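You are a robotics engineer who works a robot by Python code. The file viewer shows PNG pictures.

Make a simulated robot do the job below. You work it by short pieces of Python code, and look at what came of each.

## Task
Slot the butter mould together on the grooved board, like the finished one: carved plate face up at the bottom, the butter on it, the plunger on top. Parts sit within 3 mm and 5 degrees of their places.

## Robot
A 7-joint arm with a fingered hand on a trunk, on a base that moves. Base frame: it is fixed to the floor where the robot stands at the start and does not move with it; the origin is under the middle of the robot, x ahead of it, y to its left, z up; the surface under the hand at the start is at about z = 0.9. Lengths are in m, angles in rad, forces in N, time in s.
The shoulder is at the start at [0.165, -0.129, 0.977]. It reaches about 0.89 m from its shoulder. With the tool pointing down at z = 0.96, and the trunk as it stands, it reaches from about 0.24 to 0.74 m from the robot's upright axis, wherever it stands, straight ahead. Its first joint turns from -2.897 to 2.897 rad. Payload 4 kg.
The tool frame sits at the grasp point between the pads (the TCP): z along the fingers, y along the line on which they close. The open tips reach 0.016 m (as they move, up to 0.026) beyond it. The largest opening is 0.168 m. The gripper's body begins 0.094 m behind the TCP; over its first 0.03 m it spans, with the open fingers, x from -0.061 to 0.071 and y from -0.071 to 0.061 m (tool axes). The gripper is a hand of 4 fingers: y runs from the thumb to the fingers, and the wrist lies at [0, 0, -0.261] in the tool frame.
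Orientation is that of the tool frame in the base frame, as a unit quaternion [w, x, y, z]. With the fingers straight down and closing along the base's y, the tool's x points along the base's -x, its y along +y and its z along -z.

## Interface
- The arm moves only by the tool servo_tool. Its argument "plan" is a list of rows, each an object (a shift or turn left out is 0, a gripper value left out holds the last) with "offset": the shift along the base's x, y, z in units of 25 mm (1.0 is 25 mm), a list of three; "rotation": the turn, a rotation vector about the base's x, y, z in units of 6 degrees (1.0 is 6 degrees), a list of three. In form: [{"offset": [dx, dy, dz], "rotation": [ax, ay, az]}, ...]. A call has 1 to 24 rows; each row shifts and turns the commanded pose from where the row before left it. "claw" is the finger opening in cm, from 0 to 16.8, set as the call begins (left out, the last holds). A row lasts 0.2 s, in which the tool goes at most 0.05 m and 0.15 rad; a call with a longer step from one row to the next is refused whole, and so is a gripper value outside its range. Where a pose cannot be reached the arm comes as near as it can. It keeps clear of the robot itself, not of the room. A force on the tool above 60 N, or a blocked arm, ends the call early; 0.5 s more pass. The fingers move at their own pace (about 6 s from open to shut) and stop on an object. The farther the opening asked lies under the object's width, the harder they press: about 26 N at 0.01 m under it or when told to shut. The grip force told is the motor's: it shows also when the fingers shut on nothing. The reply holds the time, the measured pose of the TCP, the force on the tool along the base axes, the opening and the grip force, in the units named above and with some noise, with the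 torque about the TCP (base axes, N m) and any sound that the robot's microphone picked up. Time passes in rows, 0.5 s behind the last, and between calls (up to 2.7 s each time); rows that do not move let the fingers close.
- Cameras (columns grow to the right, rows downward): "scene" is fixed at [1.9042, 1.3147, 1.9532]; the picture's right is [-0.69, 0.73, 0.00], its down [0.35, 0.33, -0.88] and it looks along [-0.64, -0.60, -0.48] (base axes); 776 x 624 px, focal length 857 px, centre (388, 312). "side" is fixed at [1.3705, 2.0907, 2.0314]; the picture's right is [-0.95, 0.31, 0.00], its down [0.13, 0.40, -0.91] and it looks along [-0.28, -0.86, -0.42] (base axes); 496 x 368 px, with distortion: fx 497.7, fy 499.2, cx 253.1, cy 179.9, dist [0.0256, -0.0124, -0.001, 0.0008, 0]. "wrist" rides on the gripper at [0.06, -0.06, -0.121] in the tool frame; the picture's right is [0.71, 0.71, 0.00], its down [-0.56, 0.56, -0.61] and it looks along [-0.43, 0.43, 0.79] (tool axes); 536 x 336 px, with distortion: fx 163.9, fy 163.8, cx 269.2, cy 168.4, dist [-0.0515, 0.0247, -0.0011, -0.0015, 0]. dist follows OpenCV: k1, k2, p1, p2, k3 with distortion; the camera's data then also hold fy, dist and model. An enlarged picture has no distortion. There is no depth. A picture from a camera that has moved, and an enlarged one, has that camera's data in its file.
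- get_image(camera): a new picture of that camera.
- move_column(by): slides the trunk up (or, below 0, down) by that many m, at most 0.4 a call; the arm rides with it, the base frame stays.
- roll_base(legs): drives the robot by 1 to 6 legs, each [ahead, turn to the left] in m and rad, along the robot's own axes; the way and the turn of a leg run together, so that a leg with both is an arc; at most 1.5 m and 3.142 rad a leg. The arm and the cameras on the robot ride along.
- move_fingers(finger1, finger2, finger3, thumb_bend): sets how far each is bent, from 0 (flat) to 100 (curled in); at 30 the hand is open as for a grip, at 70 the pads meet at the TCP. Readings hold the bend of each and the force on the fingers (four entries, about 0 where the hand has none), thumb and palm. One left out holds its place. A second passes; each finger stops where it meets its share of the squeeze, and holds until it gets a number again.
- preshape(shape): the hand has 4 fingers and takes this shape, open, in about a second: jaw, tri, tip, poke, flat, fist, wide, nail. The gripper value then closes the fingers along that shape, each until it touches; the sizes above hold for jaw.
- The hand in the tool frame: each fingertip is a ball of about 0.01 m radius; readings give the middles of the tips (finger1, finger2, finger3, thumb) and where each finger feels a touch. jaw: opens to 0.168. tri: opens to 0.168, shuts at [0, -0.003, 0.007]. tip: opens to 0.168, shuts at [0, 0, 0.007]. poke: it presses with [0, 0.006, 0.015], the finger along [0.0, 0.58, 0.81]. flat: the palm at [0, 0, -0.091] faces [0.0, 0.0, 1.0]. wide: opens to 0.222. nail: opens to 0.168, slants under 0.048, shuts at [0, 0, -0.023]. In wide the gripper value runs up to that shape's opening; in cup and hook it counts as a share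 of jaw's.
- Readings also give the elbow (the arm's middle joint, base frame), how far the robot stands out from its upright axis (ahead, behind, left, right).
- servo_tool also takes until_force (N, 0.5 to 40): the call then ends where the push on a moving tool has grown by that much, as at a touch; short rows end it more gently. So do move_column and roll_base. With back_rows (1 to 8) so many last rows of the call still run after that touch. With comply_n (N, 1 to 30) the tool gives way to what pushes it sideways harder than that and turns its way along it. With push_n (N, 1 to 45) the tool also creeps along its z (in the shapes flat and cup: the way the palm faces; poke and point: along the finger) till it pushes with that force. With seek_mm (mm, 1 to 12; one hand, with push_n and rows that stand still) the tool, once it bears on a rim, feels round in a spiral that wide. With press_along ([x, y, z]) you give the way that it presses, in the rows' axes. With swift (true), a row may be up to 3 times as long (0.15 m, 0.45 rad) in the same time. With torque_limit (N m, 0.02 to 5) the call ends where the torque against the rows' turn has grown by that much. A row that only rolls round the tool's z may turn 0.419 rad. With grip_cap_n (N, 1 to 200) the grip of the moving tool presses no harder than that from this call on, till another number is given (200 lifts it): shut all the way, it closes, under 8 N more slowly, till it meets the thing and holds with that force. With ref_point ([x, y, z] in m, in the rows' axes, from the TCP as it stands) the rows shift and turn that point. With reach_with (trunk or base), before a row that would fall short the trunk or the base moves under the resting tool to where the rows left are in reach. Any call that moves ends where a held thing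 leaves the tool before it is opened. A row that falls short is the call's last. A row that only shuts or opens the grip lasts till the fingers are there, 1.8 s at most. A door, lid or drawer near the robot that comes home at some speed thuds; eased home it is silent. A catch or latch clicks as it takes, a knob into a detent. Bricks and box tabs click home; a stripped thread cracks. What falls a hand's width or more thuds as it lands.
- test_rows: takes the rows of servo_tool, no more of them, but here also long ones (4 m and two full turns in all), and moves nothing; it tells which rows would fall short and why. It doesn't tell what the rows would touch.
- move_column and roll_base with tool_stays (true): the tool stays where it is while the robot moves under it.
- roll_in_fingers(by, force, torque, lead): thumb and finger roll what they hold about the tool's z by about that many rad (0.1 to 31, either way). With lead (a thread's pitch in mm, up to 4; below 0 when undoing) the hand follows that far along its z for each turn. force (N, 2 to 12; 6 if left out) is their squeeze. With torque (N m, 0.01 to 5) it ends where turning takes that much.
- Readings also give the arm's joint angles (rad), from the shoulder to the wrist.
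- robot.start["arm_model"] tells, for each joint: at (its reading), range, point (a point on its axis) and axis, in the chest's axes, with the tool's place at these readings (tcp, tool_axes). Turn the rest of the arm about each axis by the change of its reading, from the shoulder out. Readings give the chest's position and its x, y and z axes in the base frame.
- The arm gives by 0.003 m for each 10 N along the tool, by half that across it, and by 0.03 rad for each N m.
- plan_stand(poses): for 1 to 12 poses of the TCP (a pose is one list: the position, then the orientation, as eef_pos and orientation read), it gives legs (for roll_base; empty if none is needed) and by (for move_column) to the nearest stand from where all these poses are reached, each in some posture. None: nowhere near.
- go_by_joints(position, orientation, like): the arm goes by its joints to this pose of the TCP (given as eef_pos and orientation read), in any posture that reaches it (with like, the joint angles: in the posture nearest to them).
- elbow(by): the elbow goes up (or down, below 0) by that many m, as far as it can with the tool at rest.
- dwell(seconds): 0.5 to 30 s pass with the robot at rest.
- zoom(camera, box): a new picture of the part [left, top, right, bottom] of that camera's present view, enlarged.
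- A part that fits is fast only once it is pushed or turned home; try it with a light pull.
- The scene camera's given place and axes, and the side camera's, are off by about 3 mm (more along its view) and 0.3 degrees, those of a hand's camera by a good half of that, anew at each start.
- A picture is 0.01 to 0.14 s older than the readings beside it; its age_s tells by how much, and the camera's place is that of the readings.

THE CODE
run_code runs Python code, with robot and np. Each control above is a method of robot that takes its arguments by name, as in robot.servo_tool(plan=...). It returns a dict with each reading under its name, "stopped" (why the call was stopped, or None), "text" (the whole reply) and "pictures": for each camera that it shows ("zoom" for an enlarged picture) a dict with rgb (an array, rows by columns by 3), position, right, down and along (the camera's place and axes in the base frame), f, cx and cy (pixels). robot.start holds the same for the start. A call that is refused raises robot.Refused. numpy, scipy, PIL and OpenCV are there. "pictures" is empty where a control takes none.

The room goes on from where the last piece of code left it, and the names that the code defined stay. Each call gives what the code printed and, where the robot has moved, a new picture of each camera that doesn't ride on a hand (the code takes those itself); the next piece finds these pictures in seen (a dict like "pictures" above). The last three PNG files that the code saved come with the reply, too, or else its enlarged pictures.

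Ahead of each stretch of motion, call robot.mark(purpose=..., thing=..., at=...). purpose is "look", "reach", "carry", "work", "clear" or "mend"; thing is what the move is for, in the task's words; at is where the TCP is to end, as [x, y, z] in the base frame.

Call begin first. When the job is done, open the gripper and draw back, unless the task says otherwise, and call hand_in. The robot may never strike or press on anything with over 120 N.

Request:
begin()

```text
The code runs in /workdir/runs/start0.
time_s: 0.0
eef_pos: [0.4958, -0.1165, 1.1118]
orientation: [0.0, -0.001, 1.0, -0.001]
force: [1.2, 0.2, -0.6]
torque: [0.01, 0.0, -0.01]
grip_width: 0.1677
grasp_force: 0.1
shape: jaw
bend: [30.0, 30.0, 30.0, 30.0]
finger forces: [0.1, 0.1, 0.0, 0.0, 0.0, 0.0]
fingertips: [[0.0927, 0.0001, 0.0074], [-0.0002, 0.0922, 0.0072], [-0.093, -0.0001, 0.0071], [-0.0006, -0.0927, 0.0076]]
joint angles: [0.888, -0.923, 0.045, 1.461, -0.017, 1.637, -1.517]
elbow: [0.2113, -0.1275, 1.3125]
trunk travel left (down, up): [-0.541, 0.049]
robot x, y, heading: [0.0013, -0.0004, -0.0]
stands out: [0.6, 0.255, 0.267, 0.267]
chest position: [0.0004, 0.0004, 1.0572]
chest axes: [[1.0, 0.0, 0.0], [0.0, 1.0, 0.0], [0.0, 0.0, 1.0]]
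at 0 s; pictures: scene, side
```

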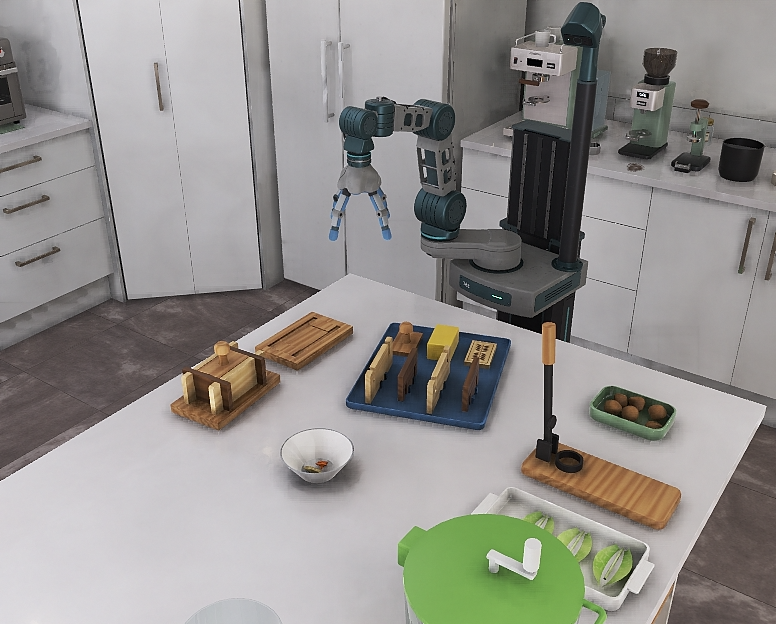

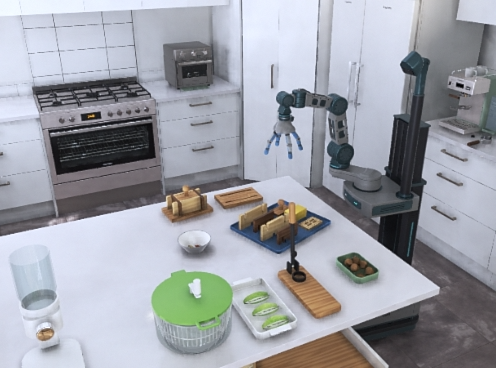

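```python
from PIL import Image
import os
print(robot.start.keys())
print(robot.start['arm_model'])
def sv(p,name): Image.fromarray(p['rgb']).save(name)
Z={}
def zm(cam,box,name):
    r=robot.zoom(camera=cam,box=box); p=r['pictures']['zoom']; Z[name]=p; sv(p,name+'.png'); 
    print(name,p['rgb'].shape,{k:v for k,v in p.items() if k!='rgb'}); return p
zm('scene',[160,320,290,440],'fin')
zm('scene',[245,295,365,385],'board')
zm('scene',[340,305,520,440],'tray')
```

```text
dict_keys(['stopped', 'text', 'time_s', 'eef_pos', 'orientation', 'force', 'torque', 'grip_width', 'grasp_force', 'shape', 'bend', 'finger forces', 'fingertips', 'joint angles', 'elbow', 'trunk travel left (down, up)', 'robot x, y, heading', 'stands out', 'chest position', 'chest axes', 'pictures', 'arm_model'])
{'at': [0.88785, -0.92345, 0.04468, 1.45997, -0.01815, 1.63694, -1.51704], 'range': [[-2.86234, 2.86234], [-2.35619, 2.35619], [-1.46608, 2.05949], [0.03491, 2.56563], [-1.46608, 1.46608], [-2.00713, 2.00713], [-3.00197, 3.00197]], 'point': [[0.06, 0.0, -0.1597], [0.1647, -0.1288, -0.0797], [0.1647, -0.1288, 0.0001], [0.2123, -0.1271, 0.2605], [0.4209, -0.1196, 0.3103], [0.4955, -0.1156, 0.3153], [0.4955, -0.1157, 0.2453]], 'axis': [[0.0, 0.0, -1.0], [0.0, 0.0, -1.0], [-0.0356, 0.9994, 0.0], [-0.0356, 0.9994, 0.0], [0.0661, 0.0023, -0.9978], [-0.0537, 0.9986, -0.0012], [0.0001, -0.0012, -1.0]], 'slides': [False, False, False, False, False, False, False], 'tcp': [0.4955, -0.1159, 0.0545], 'tool_axes': [[-1.0, 0.0, -0.0001], [0.0, 1.0, -0.0012], [0.0001, -0.0012, -1.0]]}
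fin (624, 776, 3) {'position': array([1.9042, 1.3147, 1.9532]), 'right': array([-0.6869,  0.7267,  0.    ]), 'down': array([ 0.3466,  0.3276, -0.8789]), 'along': array([-0.6387, -0.6038, -0.4769]), 'f': 4457.5, 'cx': 1235.6, 'cy': -41.6, 'age_s': 0.025}
board (624, 776, 3) {'position': array([1.9042, 1.3147, 1.9532]), 'right': array([-0.6869,  0.7267,  0.    ]), 'down': array([ 0.3466,  0.3276, -0.8789]), 'along': array([-0.6387, -0.6038, -0.4769]), 'f': 5543.3, 'cx': 924.7, 'cy': 130.9, 'age_s': 0.025}
tray (624, 776, 3) {'position': array([1.9042, 1.3147, 1.9532]), 'right': array([-0.6869,  0.7267,  0.    ]), 'down': array([ 0.3466,  0.3276, -0.8789]), 'along': array([-0.6387, -0.6038, -0.4769]), 'f': 3695.5, 'cx': 206.9, 'cy': 51.2, 'age_s': 0.025}
at 0 s; pictures: fin.png, board.png, tray.png
```

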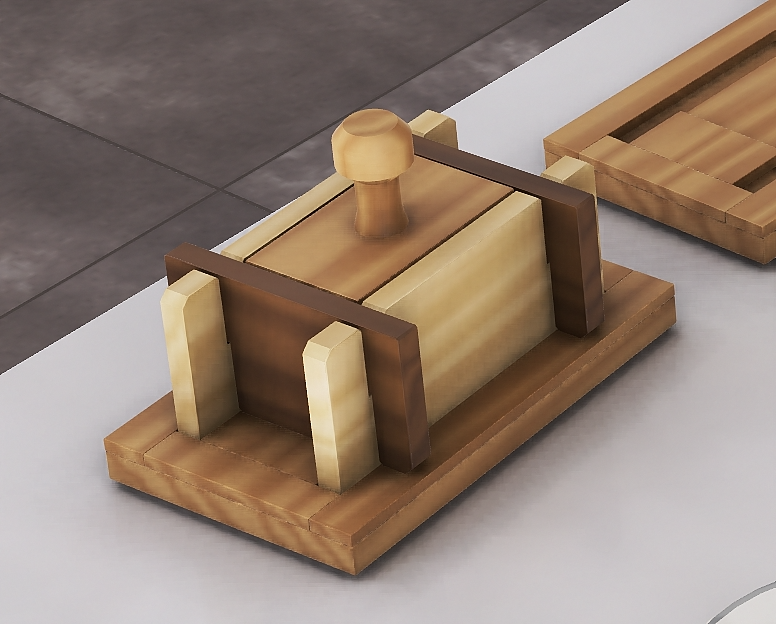

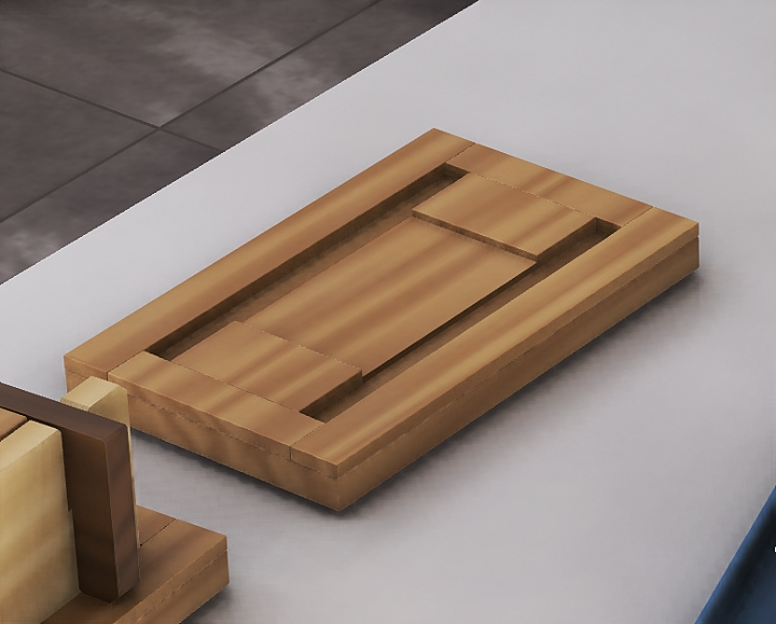

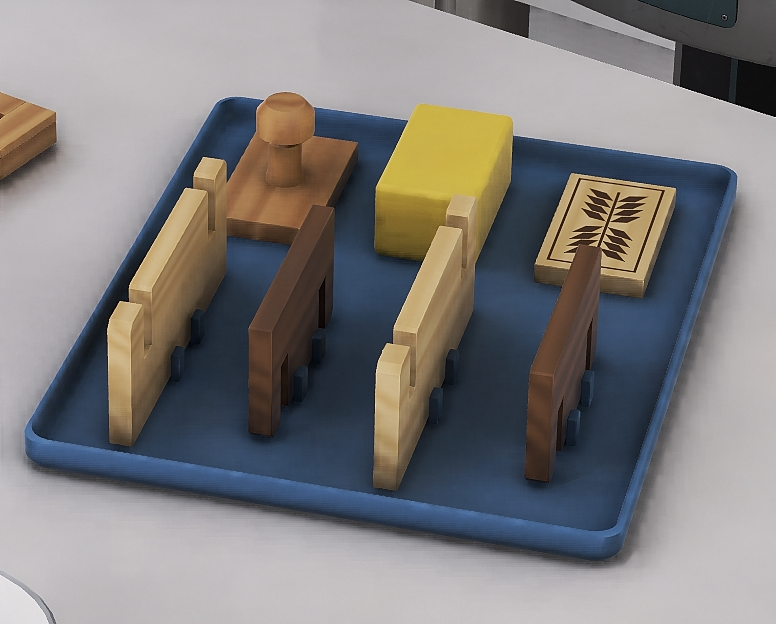

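```python
zm('side',[155,170,275,235],'s_fin')
zm('side',[225,185,335,260],'s_tray')
r=robot.get_image(camera='wrist'); p=r['pictures']['wrist']; Z['w0']=p
Image.fromarray(p['rgb']).resize((1072,672),Image.LANCZOS).save('w0.png'); print({k:v for k,v in p.items() if k!='rgb'})
```

```text
s_fin (369, 496, 3) {'position': array([1.3705, 2.0907, 2.0314]), 'right': array([-0.9504,  0.311 ,  0.    ]), 'down': array([ 0.1309,  0.4   , -0.9071]), 'along': array([-0.2821, -0.8621, -0.4209]), 'f': 2056.8, 'cx': 405.3, 'cy': 91.1, 'age_s': 0.032}
s_tray (369, 496, 3) {'position': array([1.3705, 2.0907, 2.0314]), 'right': array([-0.9504,  0.311 ,  0.    ]), 'down': array([ 0.1309,  0.4   , -0.9071]), 'along': array([-0.2821, -0.8621, -0.4209]), 'f': 2245.2, 'cx': 126.7, 'cy': -7.3, 'age_s': 0.032}
{'position': array([ 0.4358, -0.1758,  1.2341]), 'right': array([-0.7061,  0.7081, -0.0008]), 'down': array([0.5583, 0.5575, 0.6144]), 'along': array([ 0.4355,  0.4334, -0.789 ]), 'f': 163.9, 'cx': 269.2, 'cy': 168.4, 'fy': 163.8, 'dist': array([-0.0515,  0.0247, -0.0011, -0.0015,  0.    ]), 'model': 'radial', 'age_s': 0.052}
at 0 s; pictures: s_fin.png, s_tray.png, w0.png
```

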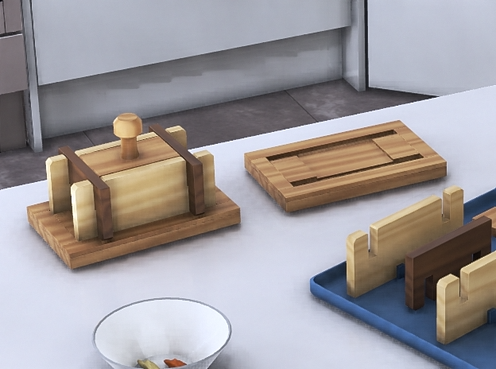

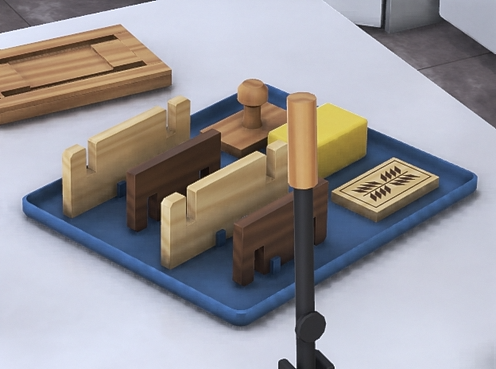

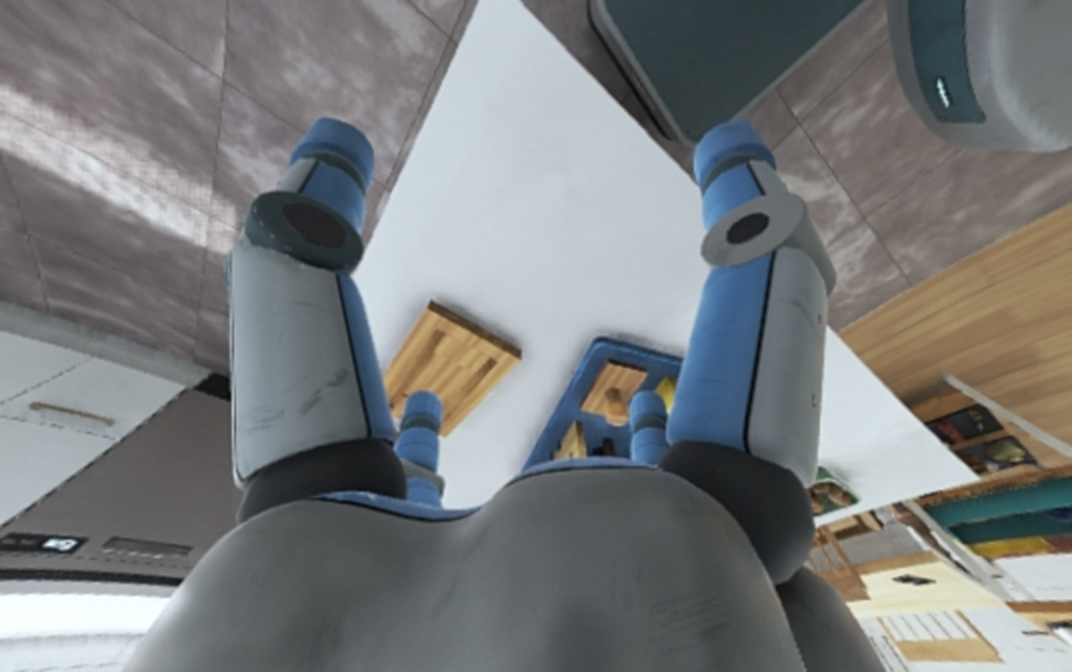

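```python
def up(name,k=2,box=None,out=None):
    im=Image.fromarray(Z[name]['rgb'])
    if box: im=im.crop(box)
    im.resize((int(im.width*k),int(im.height*k)),Image.BICUBIC).save(out or (name+'.png'))
zm('wrist',[165,140,290,225],'w0_board'); up('w0_board')
zm('wrist',[255,160,365,235],'w0_tray'); up('w0_tray')
zm('scene',[300,145,430,250],'hand0')
```

```text
w0_board (332, 536, 3) {'position': array([ 0.4358, -0.1758,  1.2341]), 'right': array([-0.7061,  0.7081, -0.0008]), 'down': array([0.5583, 0.5575, 0.6144]), 'along': array([ 0.4355,  0.4334, -0.789 ]), 'f': 627.6, 'cx': 430.8, 'cy': 110.0, 'age_s': 0.052}
w0_tray (332, 536, 3) {'position': array([ 0.4358, -0.1758,  1.2341]), 'right': array([-0.7061,  0.7081, -0.0008]), 'down': array([0.5583, 0.5575, 0.6144]), 'along': array([ 0.4355,  0.4334, -0.789 ]), 'f': 708.0, 'cx': 86.8, 'cy': 36.4, 'age_s': 0.052}
hand0 (624, 776, 3) {'position': array([1.9042, 1.3147, 1.9532]), 'right': array([-0.6869,  0.7267,  0.    ]), 'down': array([ 0.3466,  0.3276, -0.8789]), 'along': array([-0.6387, -0.6038, -0.4769]), 'f': 5094.3, 'cx': 524.7, 'cy': 992.5, 'age_s': 0.025}
at 0 s; pictures: w0_board.png, w0_tray.png, hand0.png
```

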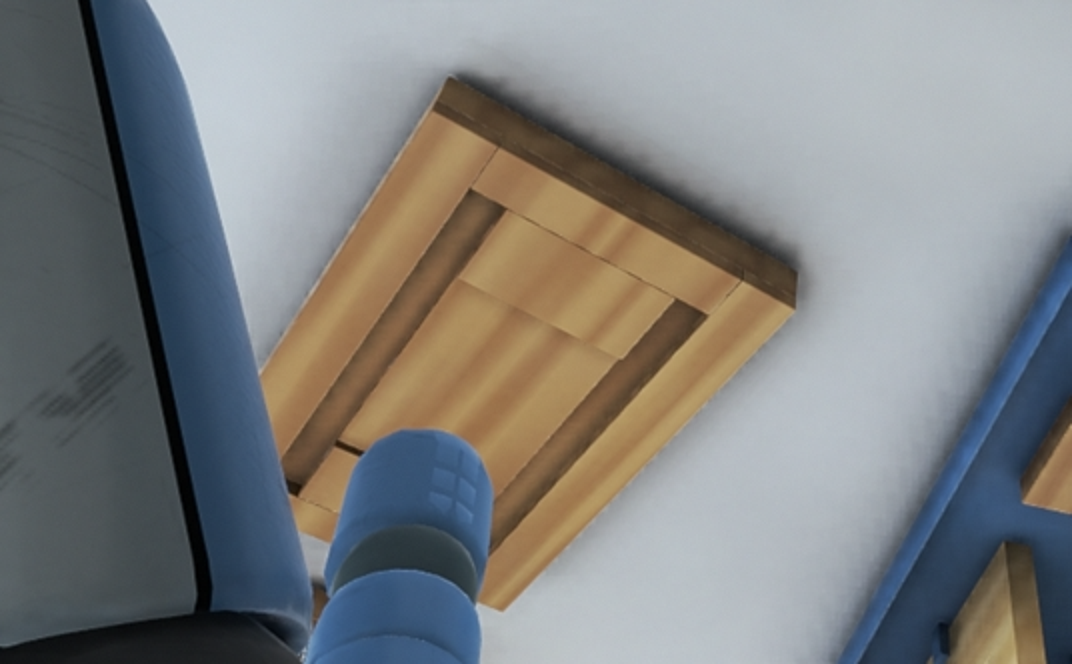

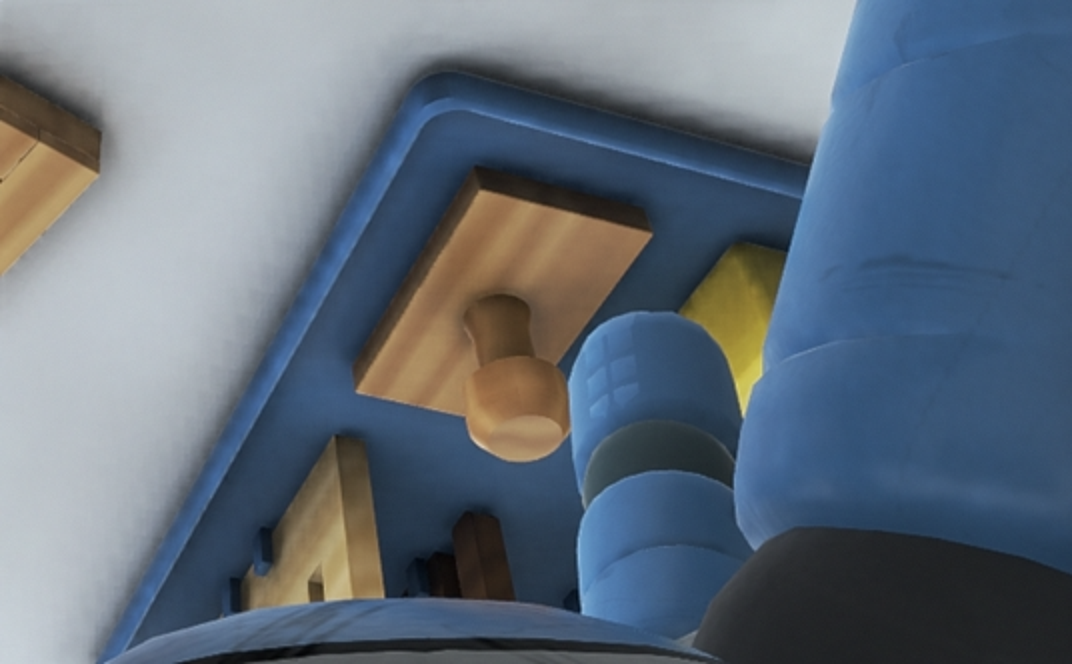

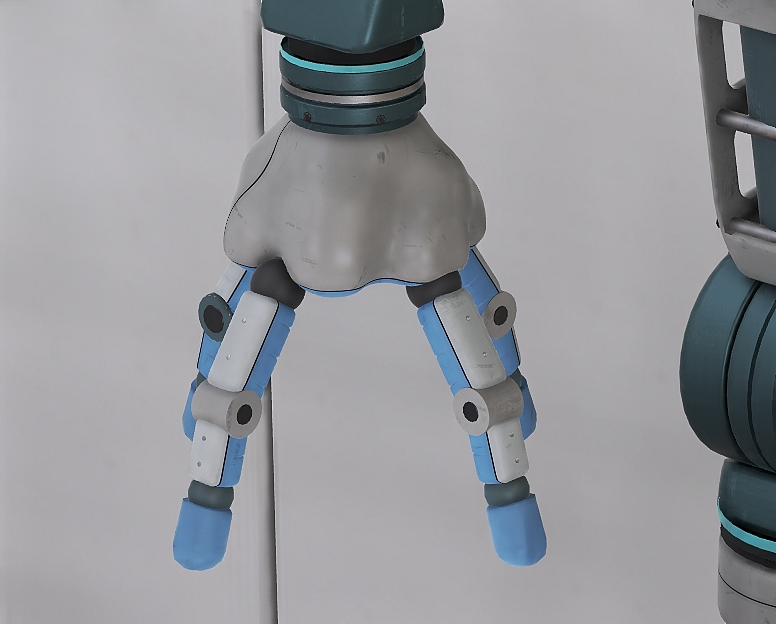

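```python
import cv2
from scipy.spatial.transform import Rotation as Ro
from scipy.optimize import least_squares
def Rm(p):
    M=np.array([p['right'],p['down'],p['along']]); u,s,vt=np.linalg.svd(M); return u@vt
def ray(p,uv):
    d=np.array([(uv[0]-p['cx'])/p['f'],(uv[1]-p['cy'])/p['f'],1.0]); d=Rm(p).T@d
    return np.array(p['position']),d/np.linalg.norm(d)
def proj(p,X):
    c=(np.atleast_2d(X)-p['position'])@Rm(p).T
    return np.c_[p['cx']+p['f']*c[:,0]/c[:,2],p['cy']+p['f']*c[:,1]/c[:,2]]
def tri(obs):
    A=np.zeros((3,3));b=np.zeros(3);rs=[]
    for n,uv in obs:
        o,d=ray(Z[n] if isinstance(n,str) else n,uv);P=np.eye(3)-np.outer(d,d);A+=P;b+=P@o;rs.append((o,P))
    X=np.linalg.solve(A,b);return X.round(4),[round(1000*np.linalg.norm(P@(X-o)),1) for o,P in rs]
def onz(n,uv,z):
    o,d=ray(Z[n] if isinstance(n,str) else n,uv);return (o+d*(z-o[2])/d[2]).round(4)
for nm,a,b,c in [('A',(435,128),(216.5,55),(400,120)),('B',(698,222),(398,154),(446,162)),('C',(336,465),(251,305.5),(284,199))]:
    print(nm,tri([('board',a),('w0_board',b)]),tri([('s_fin',c),('w0_board',b)]),tri([('board',a),('s_fin',c)]))
print(tri([('board',(698,267)),('w0_board',(398.5,136))]))
zm('scene',[355,325,435,410],'t1');
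zm('scene',[415,335,500,420],'t2');
zm('scene',[385,305,505,385],'t3');
for n in ['t1','t2','t3']: up(n,1.5)
```

```text
A (array([ 0.6617, -0.1231,  0.9292]), [np.float64(1.5), np.float64(1.5)]) (array([ 0.6615, -0.1193,  0.9193]), [np.float64(8.0), np.float64(8.0)]) (array([ 0.6466, -0.1388,  0.91  ]), [np.float64(6.0), np.float64(6.0)])
B (array([0.644 , 0.0037, 0.9287]), [np.float64(1.7), np.float64(1.7)]) (array([0.6452, 0.0105, 0.9183]), [np.float64(6.9), np.float64(6.9)]) (array([ 0.6304, -0.008 ,  0.9113]), [np.float64(6.3), np.float64(6.3)])
C (array([0.8502, 0.0327, 0.9276]), [np.float64(2.0), np.float64(2.0)]) (array([0.853 , 0.0381, 0.919 ]), [np.float64(7.6), np.float64(7.6)]) (array([0.8418, 0.0248, 0.9121]), [np.float64(6.5), np.float64(6.5)])
(array([0.6448, 0.0039, 0.9096]), [np.float64(1.8), np.float64(1.8)])
t1 (624, 776, 3) {'position': array([1.9042, 1.3147, 1.9532]), 'right': array([-0.6869,  0.7267,  0.    ]), 'down': array([ 0.3466,  0.3276, -0.8789]), 'along': array([-0.6387, -0.6038, -0.4769]), 'f': 6293.0, 'cx': 336.6, 'cy': -95.4, 'age_s': 0.025}
t2 (624, 776, 3) {'position': array([1.9042, 1.3147, 1.9532]), 'right': array([-0.6869,  0.7267,  0.    ]), 'down': array([ 0.3466,  0.3276, -0.8789]), 'along': array([-0.6387, -0.6038, -0.4769]), 'f': 6293.0, 'cx': -122.2, 'cy': -168.8, 'age_s': 0.025}
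t3 (624, 776, 3) {'position': array([1.9042, 1.3147, 1.9532]), 'right': array([-0.6869,  0.7267,  0.    ]), 'down': array([ 0.3466,  0.3276, -0.8789]), 'along': array([-0.6387, -0.6038, -0.4769]), 'f': 5543.3, 'cx': 19.4, 'cy': 98.6, 'age_s': 0.025}
at 0 s; pictures: t1.png, t2.png, t3.png
```

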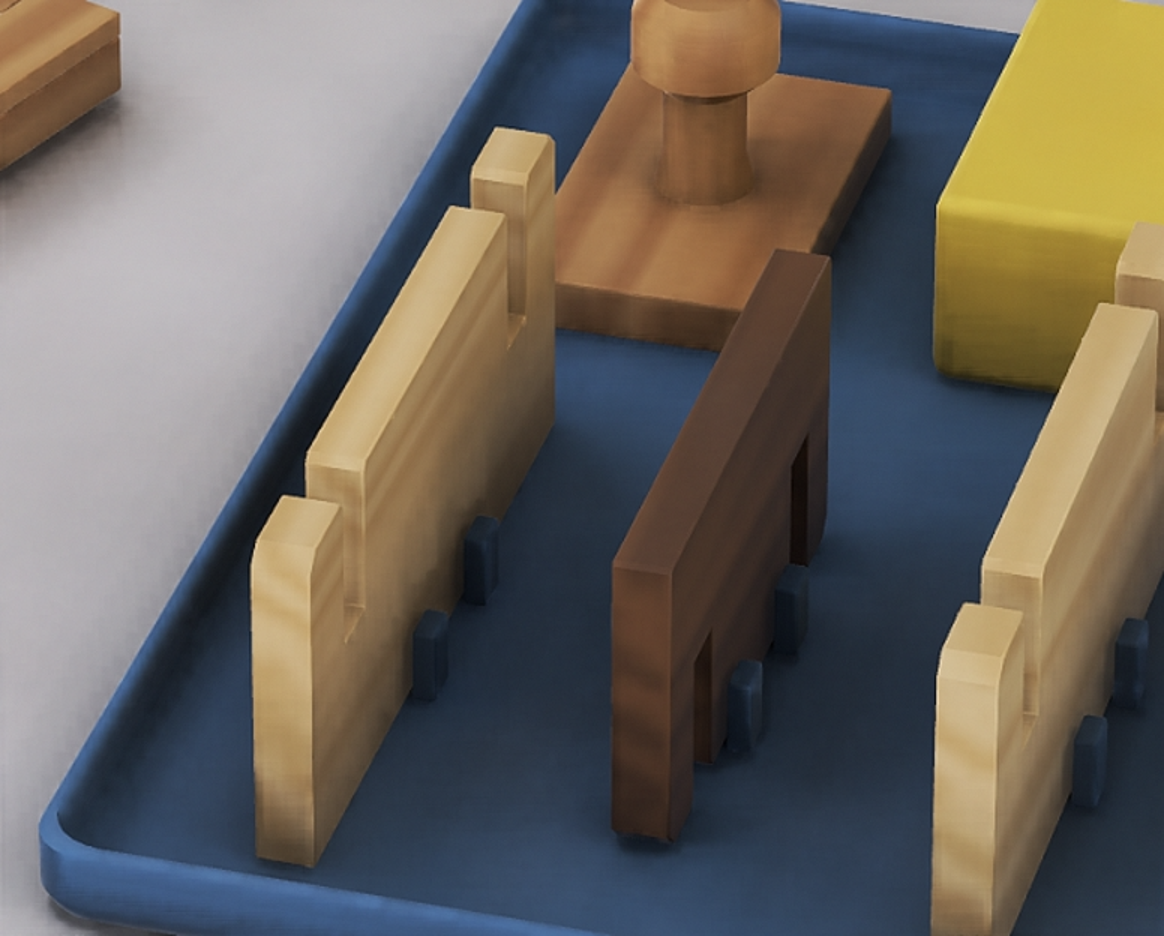

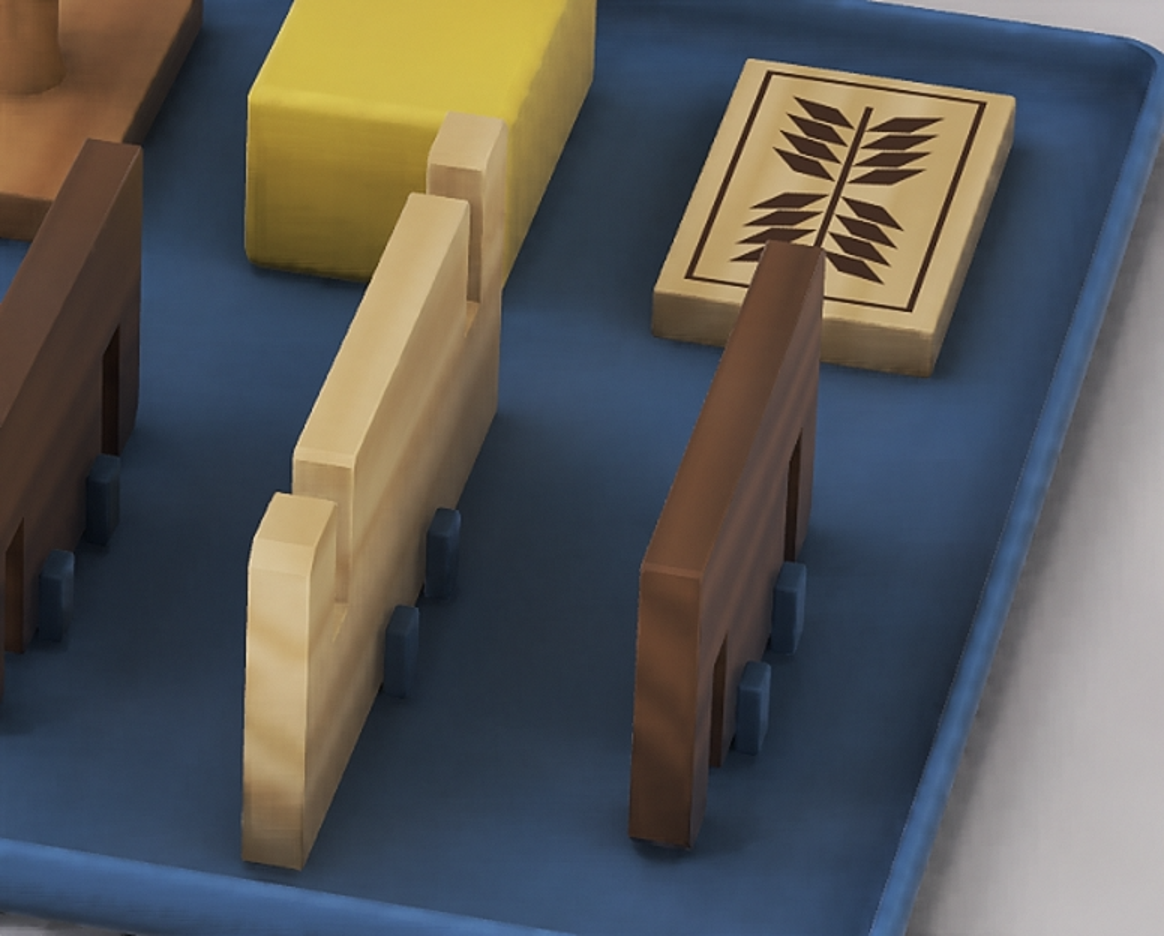

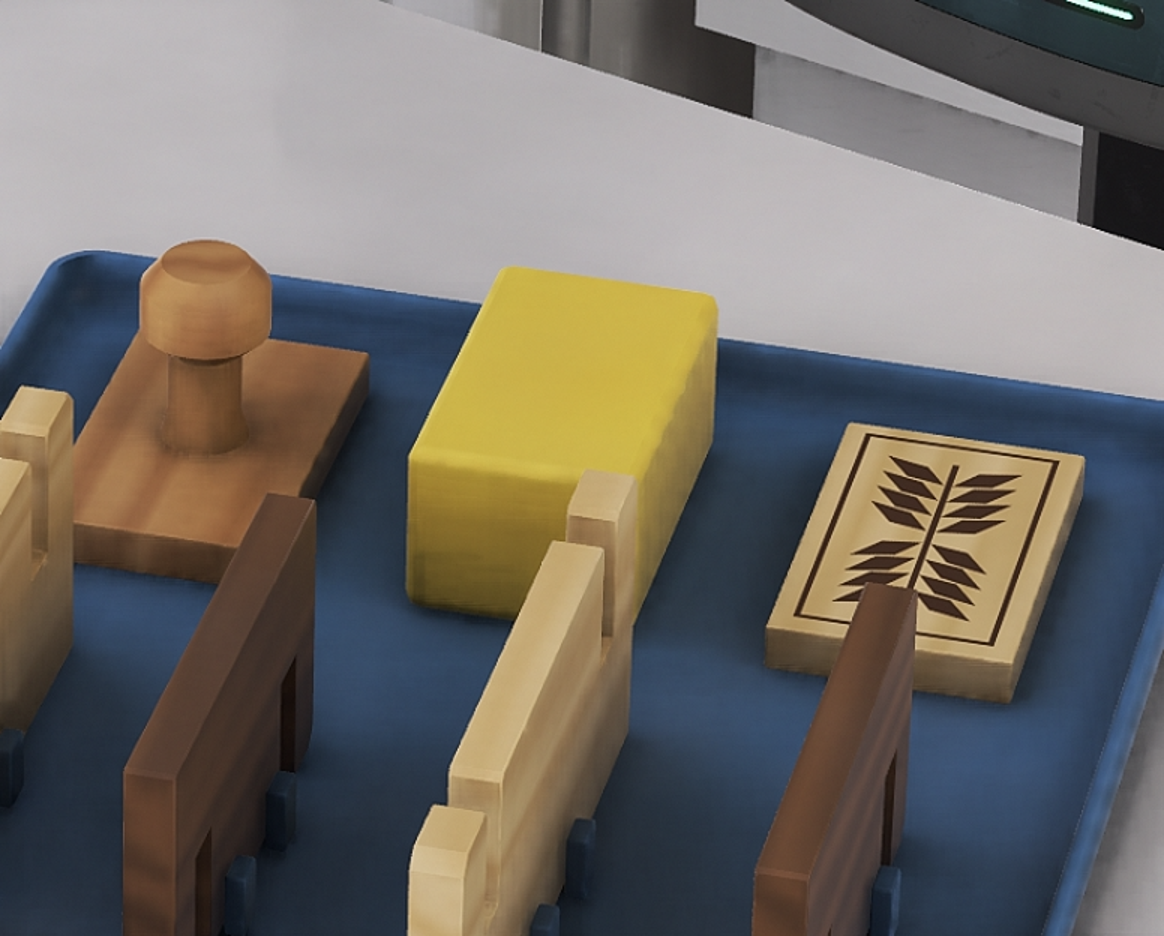

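```python
Z['scene0']=robot.start['pictures']['scene']
zt=0.908
for nm,uv in [('table corner',(350,274)),('table corner2',(766,406)),('table left',(0,481)),('bowl',(317,470)),('cracker',(549,460))]: print(nm,onz('scene0',uv,zt))
print('cracker top',tri([('scene0',(549,325)),('s_tray',(302,97))]))
f=lambda u,v:(u/1.5,v/1.5)
zf=0.912
print('L1 bottom',onz('t1',f(257,858),zf),onz('t1',f(314,867),zf),onz('t1',f(555,425),zf))
for z in [0.97,0.975,0.98,0.985]: print(z,onz('t1',f(258,541),z),onz('t1',f(316,546),z),onz('t1',f(495,127),z),onz('t1',f(549,134),z))
print('D1',[onz('t1',f(*q),0.974) for q in [(612,567),(671,574),(776,250),(830,257)]],onz('t1',f(612,832),zf))
print('L2',[onz('t2',f(*q),0.98) for q in [(253,538),(315,545),(449,113),(504,119)]],onz('t2',f(243,860),zf))
print('D2',[onz('t2',f(*q),0.974) for q in [(640,569),(701,575),(767,240),(825,247)]],onz('t2',f(629,838),zf))
print('plate',[onz('t2',f(*q),0.922) for q in [(653,291),(935,333),(747,59),(1016,96)]],onz('t2',f(932,376),zf))
print('butter',[onz('t3',f(*q),0.952) for q in [(408,452),(503,265),(718,293)]],onz('t3',f(407,600),zf))
print('plunger',tri([('t3',f(368,352)),('w0_tray',(326,116))]),tri([('t3',f(206,260)),('w0_tray',(262,219))]))
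print('fin',[onz('fin',q,0.928) for q in [(104,438),(353,547),(675,284)]])
zm('side',[330,130,460,350],'s_robot');up('s_robot',2)
zm('wrist',[270,0,536,110],'w_base');up('w_base',2)
```

```text
table corner [ 0.4159 -0.2378  0.908 ]
table corner2 [0.2568 0.8637 0.908 ]
table left [ 1.4871 -0.0808  0.908 ]
bowl [1.0569 0.3273 0.908 ]
cracker [0.7273 0.6318 0.908 ]
cracker top (array([0.7351, 0.6063, 1.1969]), [np.float64(4.2), np.float64(4.2)])
L1 bottom [0.8378 0.2406 0.912 ] [0.8324 0.2508 0.912 ] [0.6828 0.1745 0.912 ]
0.97 [0.8209 0.2252 0.97  ] [0.8145 0.2346 0.97  ] [0.6742 0.1492 0.97  ] [0.6686 0.1593 0.97  ]
0.975 [0.8264 0.2308 0.975 ] [0.8201 0.2401 0.975 ] [0.6805 0.1551 0.975 ] [0.6749 0.1652 0.975 ]
0.98 [0.832  0.2363 0.98  ] [0.8256 0.2456 0.98  ] [0.6867 0.161  0.98  ] [0.6812 0.1711 0.98  ]
0.985 [0.8375 0.2419 0.985 ] [0.8312 0.2511 0.985 ] [0.693 0.167 0.985] [0.6875 0.1769 0.985 ]
D1 [array([0.7854, 0.2853, 0.974 ]), array([0.7795, 0.2951, 0.974 ]), array([0.6762, 0.2292, 0.974 ]), array([0.6707, 0.239 , 0.974 ])] [0.7841 0.2845 0.912 ]
L2 [array([0.7704, 0.3554, 0.98  ]), array([0.7643, 0.3654, 0.98  ]), array([0.6258, 0.2817, 0.98  ]), array([0.62  , 0.2913, 0.98  ])] [0.7764 0.36   0.912 ]
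D2 [array([0.7216, 0.4091, 0.974 ]), array([0.7153, 0.4187, 0.974 ]), array([0.6124, 0.353 , 0.974 ]), array([0.6066, 0.363 , 0.974 ])] [0.7204 0.4088 0.912 ]
plate [array([0.5759, 0.2973, 0.922 ]), array([0.5488, 0.3498, 0.922 ]), array([0.4879, 0.2522, 0.922 ]), array([0.4606, 0.304 , 0.922 ])] [0.5494 0.3502 0.912 ]
butter [array([0.6114, 0.2159, 0.952 ]), array([0.5271, 0.1734, 0.952 ]), array([0.5017, 0.2208, 0.952 ])] [0.6122 0.2175 0.912 ]
plunger (array([0.5465, 0.1441, 0.9229]), [np.float64(2.4), np.float64(2.4)]) (array([0.6033, 0.1404, 0.9709]), [np.float64(2.5), np.float64(2.5)])
fin [array([ 1.1381, -0.0362,  0.928 ]), array([1.1142, 0.0968, 0.928 ]), array([0.9057, 0.043 , 0.928 ])]
s_robot (369, 496, 3) {'position': array([1.3705, 2.0907, 2.0314]), 'right': array([-0.9504,  0.311 ,  0.    ]), 'down': array([ 0.1309,  0.4   , -0.9071]), 'along': array([-0.2821, -0.8621, -0.4209]), 'f': 838.7, 'cx': 68.9, 'cy': 83.7, 'age_s': 0.032}
w_base (332, 536, 3) {'position': array([ 0.4358, -0.1758,  1.2341]), 'right': array([-0.7061,  0.7081, -0.0008]), 'down': array([0.5583, 0.5575, 0.6144]), 'along': array([ 0.4355,  0.4334, -0.789 ]), 'f': 339.8, 'cx': -1.9, 'cy': 402.9, 'age_s': 0.052}
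at 0 s; pictures: s_robot.png, w_base.png
```

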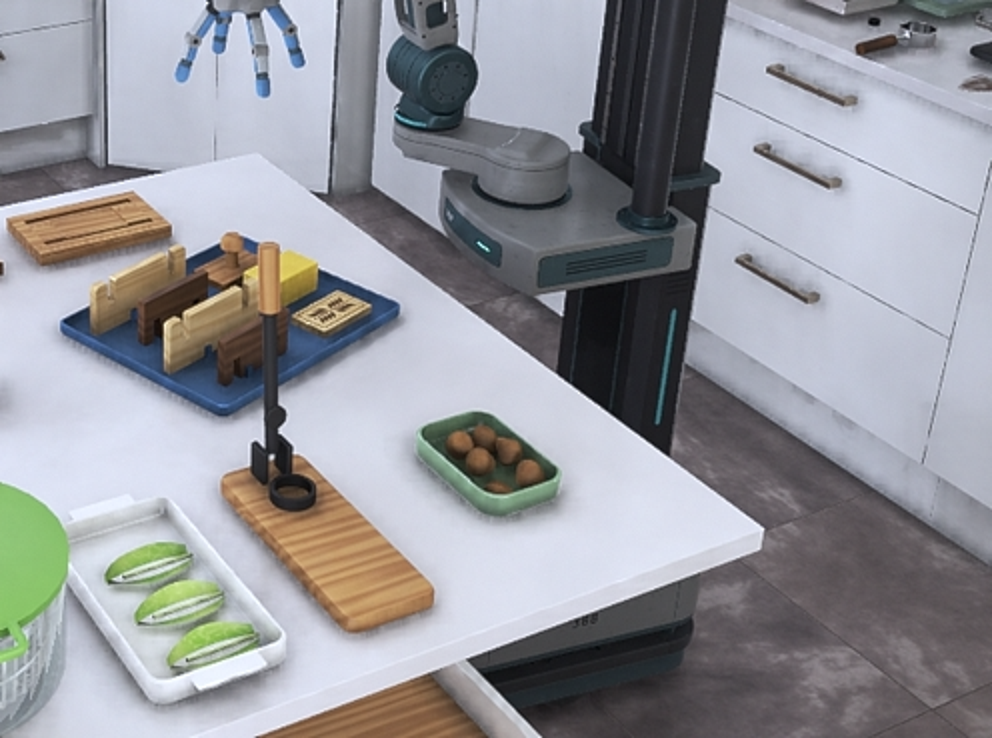

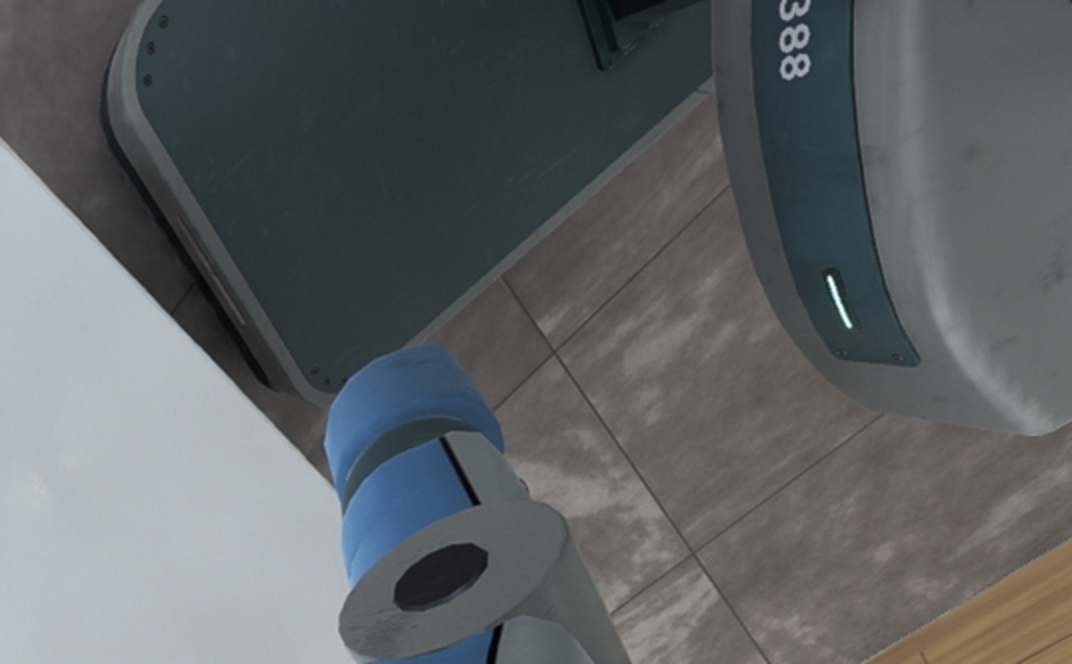

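```python
for uv in [(470/2,655/2),(510/2,700/2),(530/2,735/2)]:
    print([onz('s_robot',uv,z) for z in (0.86,0.7,0.5,0.3,0.15,0.0)])
zm('side',[300,280,430,368],'s_under');up('s_under',2)
zm('scene',[600,380,776,624],'c_under')
zm('wrist',[380,90,536,290],'w_r');up('w_r',2)
for uv in [(105,110),(270,390),(325,405),(175,315)]:
    print([onz('w_base',(uv[0]/2,uv[1]/2),z) for z in (0.908,0.3,0.2,0.1,0.0)])
for uv in [(720,150),(760,310),(830,385),(1030,435)]:
    print([onz('w_base',(uv[0]/2,uv[1]/2),z) for z in (0.9,0.85,0.8)])
```

```text
[array([0.6308, 0.9199, 0.86  ]), array([0.5298, 0.7599, 0.7   ]), array([0.4035, 0.56  , 0.5   ]), array([0.2772, 0.3601, 0.3   ]), array([0.1825, 0.2102, 0.15  ]), array([0.0878, 0.0603, 0.    ])]
[array([0.6246, 0.99  , 0.86  ]), array([0.5227, 0.8397, 0.7   ]), array([0.3953, 0.6518, 0.5   ]), array([0.268 , 0.4639, 0.3   ]), array([0.1724, 0.3229, 0.15  ]), array([0.0769, 0.182 , 0.    ])]
[array([0.6301, 1.0381, 0.86  ]), array([0.529 , 0.8943, 0.7   ]), array([0.4026, 0.7146, 0.5   ]), array([0.2762, 0.5348, 0.3   ]), array([0.1814, 0.4001, 0.15  ]), array([0.0866, 0.2653, 0.    ])]
s_under (369, 496, 3) {'position': array([1.3705, 2.0907, 2.0314]), 'right': array([-0.9504,  0.311 ,  0.    ]), 'down': array([ 0.1309,  0.4   , -0.9071]), 'along': array([-0.2821, -0.8621, -0.4209]), 'f': 1907.1, 'cx': -179.0, 'cy': -353.2, 'age_s': 0.032}
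c_under (624, 776, 3) {'position': array([1.9042, 1.3147, 1.9532]), 'right': array([-0.6869,  0.7267,  0.    ]), 'down': array([ 0.3466,  0.3276, -0.8789]), 'along': array([-0.6387, -0.6038, -0.4769]), 'f': 2192.2, 'cx': -216.3, 'cy': -173.9, 'age_s': 0.025}
w_r (332, 536, 3) {'position': array([ 0.4358, -0.1758,  1.2341]), 'right': array([-0.7061,  0.7081, -0.0008]), 'down': array([0.5583, 0.5575, 0.6144]), 'along': array([ 0.4355,  0.4334, -0.789 ]), 'f': 263.9, 'cx': -29.5, 'cy': 129.3, 'age_s': 0.052}
[array([ 0.3785, -0.1813,  0.908 ]), array([ 0.2717, -0.1916,  0.3   ]), array([ 0.2541, -0.1933,  0.2   ]), array([ 0.2365, -0.195 ,  0.1   ]), array([ 0.219 , -0.1967,  0.    ])]
[array([ 0.3825, -0.0701,  0.908 ]), array([0.283 , 0.1269, 0.3   ]), array([0.2667, 0.1593, 0.2   ]), array([0.2503, 0.1917, 0.1   ]), array([0.234 , 0.2241, 0.    ])]
[array([ 0.3691, -0.0492,  0.908 ]), array([0.2449, 0.1869, 0.3   ]), array([0.2244, 0.2257, 0.2   ]), array([0.204 , 0.2645, 0.1   ]), array([0.1836, 0.3034, 0.    ])]
[array([ 0.3952, -0.1184,  0.908 ]), array([ 0.3195, -0.0113,  0.3   ]), array([0.3071, 0.0063, 0.2   ]), array([0.2946, 0.0239, 0.1   ]), array([0.2822, 0.0415, 0.    ])]
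[array([ 0.2291, -0.0188,  0.9   ]), array([0.1982, 0.0046, 0.85  ]), array([0.1673, 0.0281, 0.8   ])]
[array([0.2293, 0.0461, 0.9   ]), array([0.1983, 0.0794, 0.85  ]), array([0.1674, 0.1126, 0.8   ])]
[array([0.2141, 0.0974, 0.9   ]), array([0.181 , 0.1382, 0.85  ]), array([0.1478, 0.1791, 0.8   ])]
[array([0.1558, 0.1823, 0.9   ]), array([0.1139, 0.2359, 0.85  ]), array([0.072 , 0.2895, 0.8   ])]
at 0 s; pictures: s_under.png, c_under.png, w_r.png
```

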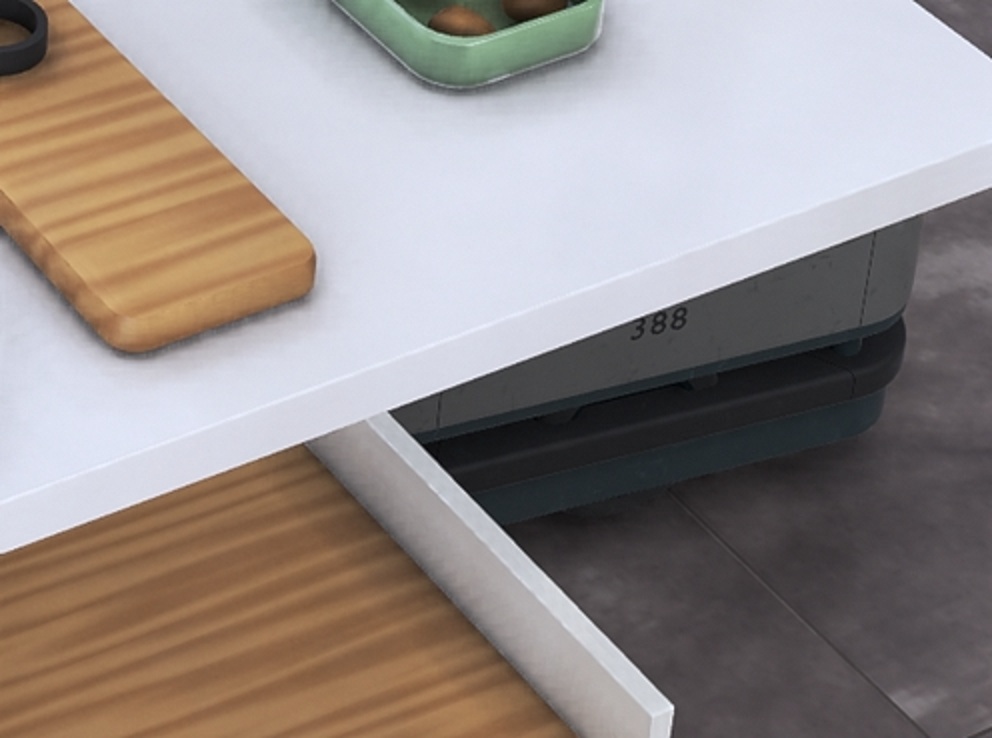

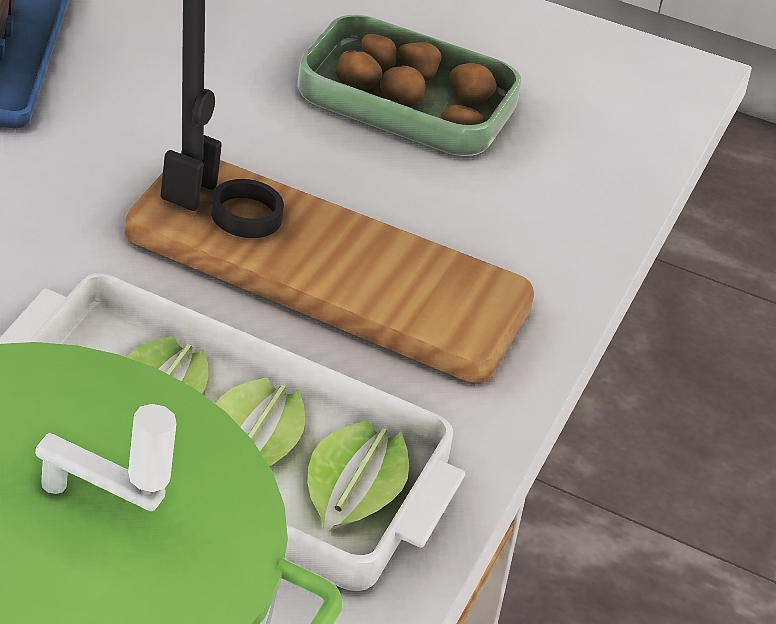

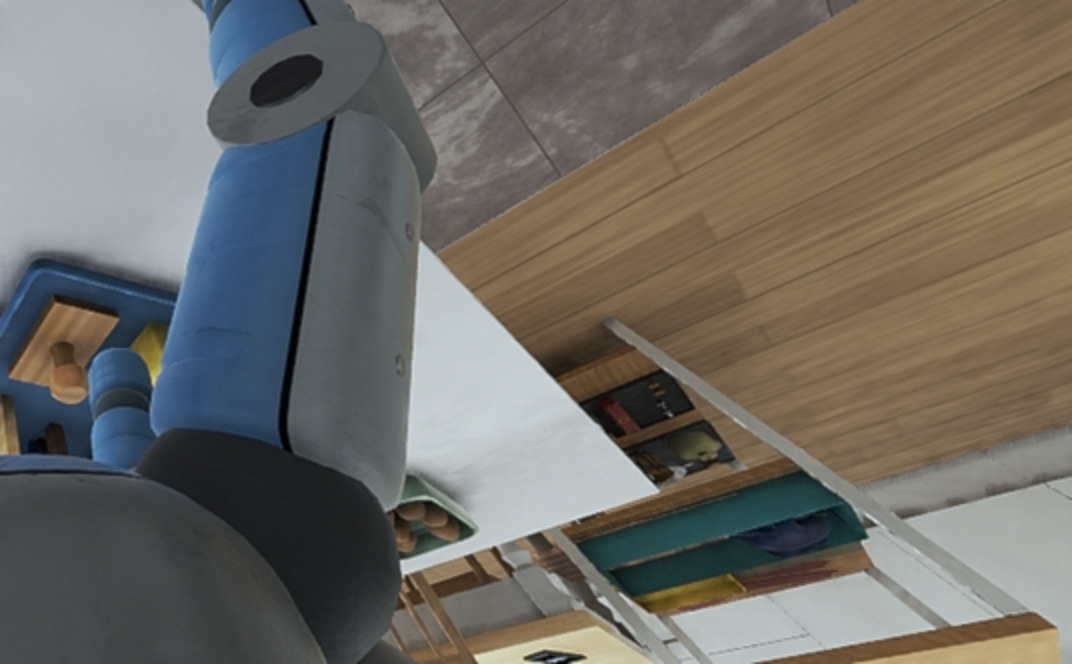

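```python
def zm(cam,box,name,k=1):
    r=robot.zoom(camera=cam,box=[float(b) for b in box]); p=r['pictures']['zoom']; p['cam']=cam; Z[name]=p
    if 'eef_pos' in r: p['eef']=np.array(r['eef_pos']); p['q']=np.array(r['orientation'])
    if k: up(name,k)
    return p
for n in Z: Z[n]['cam']='wrist' if n[0]=='w' else ('side' if n.startswith('s_') else 'scene')
zm('scene',[172,360,242,420],'fin1',1.5)
zm('scene',[205,335,285,400],'fin2',1.5)
zm('side',[160,180,220,225],'s_fin1',2.4)
print(robot.zoom(camera='side',box=[160,180,220,225]).keys())
print('LED',tri([('scene0',(497,297)),('w_base',(420,150))]))
```

```text
dict_keys(['stopped', 'text', '8.21 times; it has an f, cx and cy of its own', 'pictures'])
LED (array([0.1779, 0.0936, 0.8624]), [np.float64(2.3), np.float64(2.3)])
at 0 s; pictures: fin1.png, fin2.png, s_fin1.png
```

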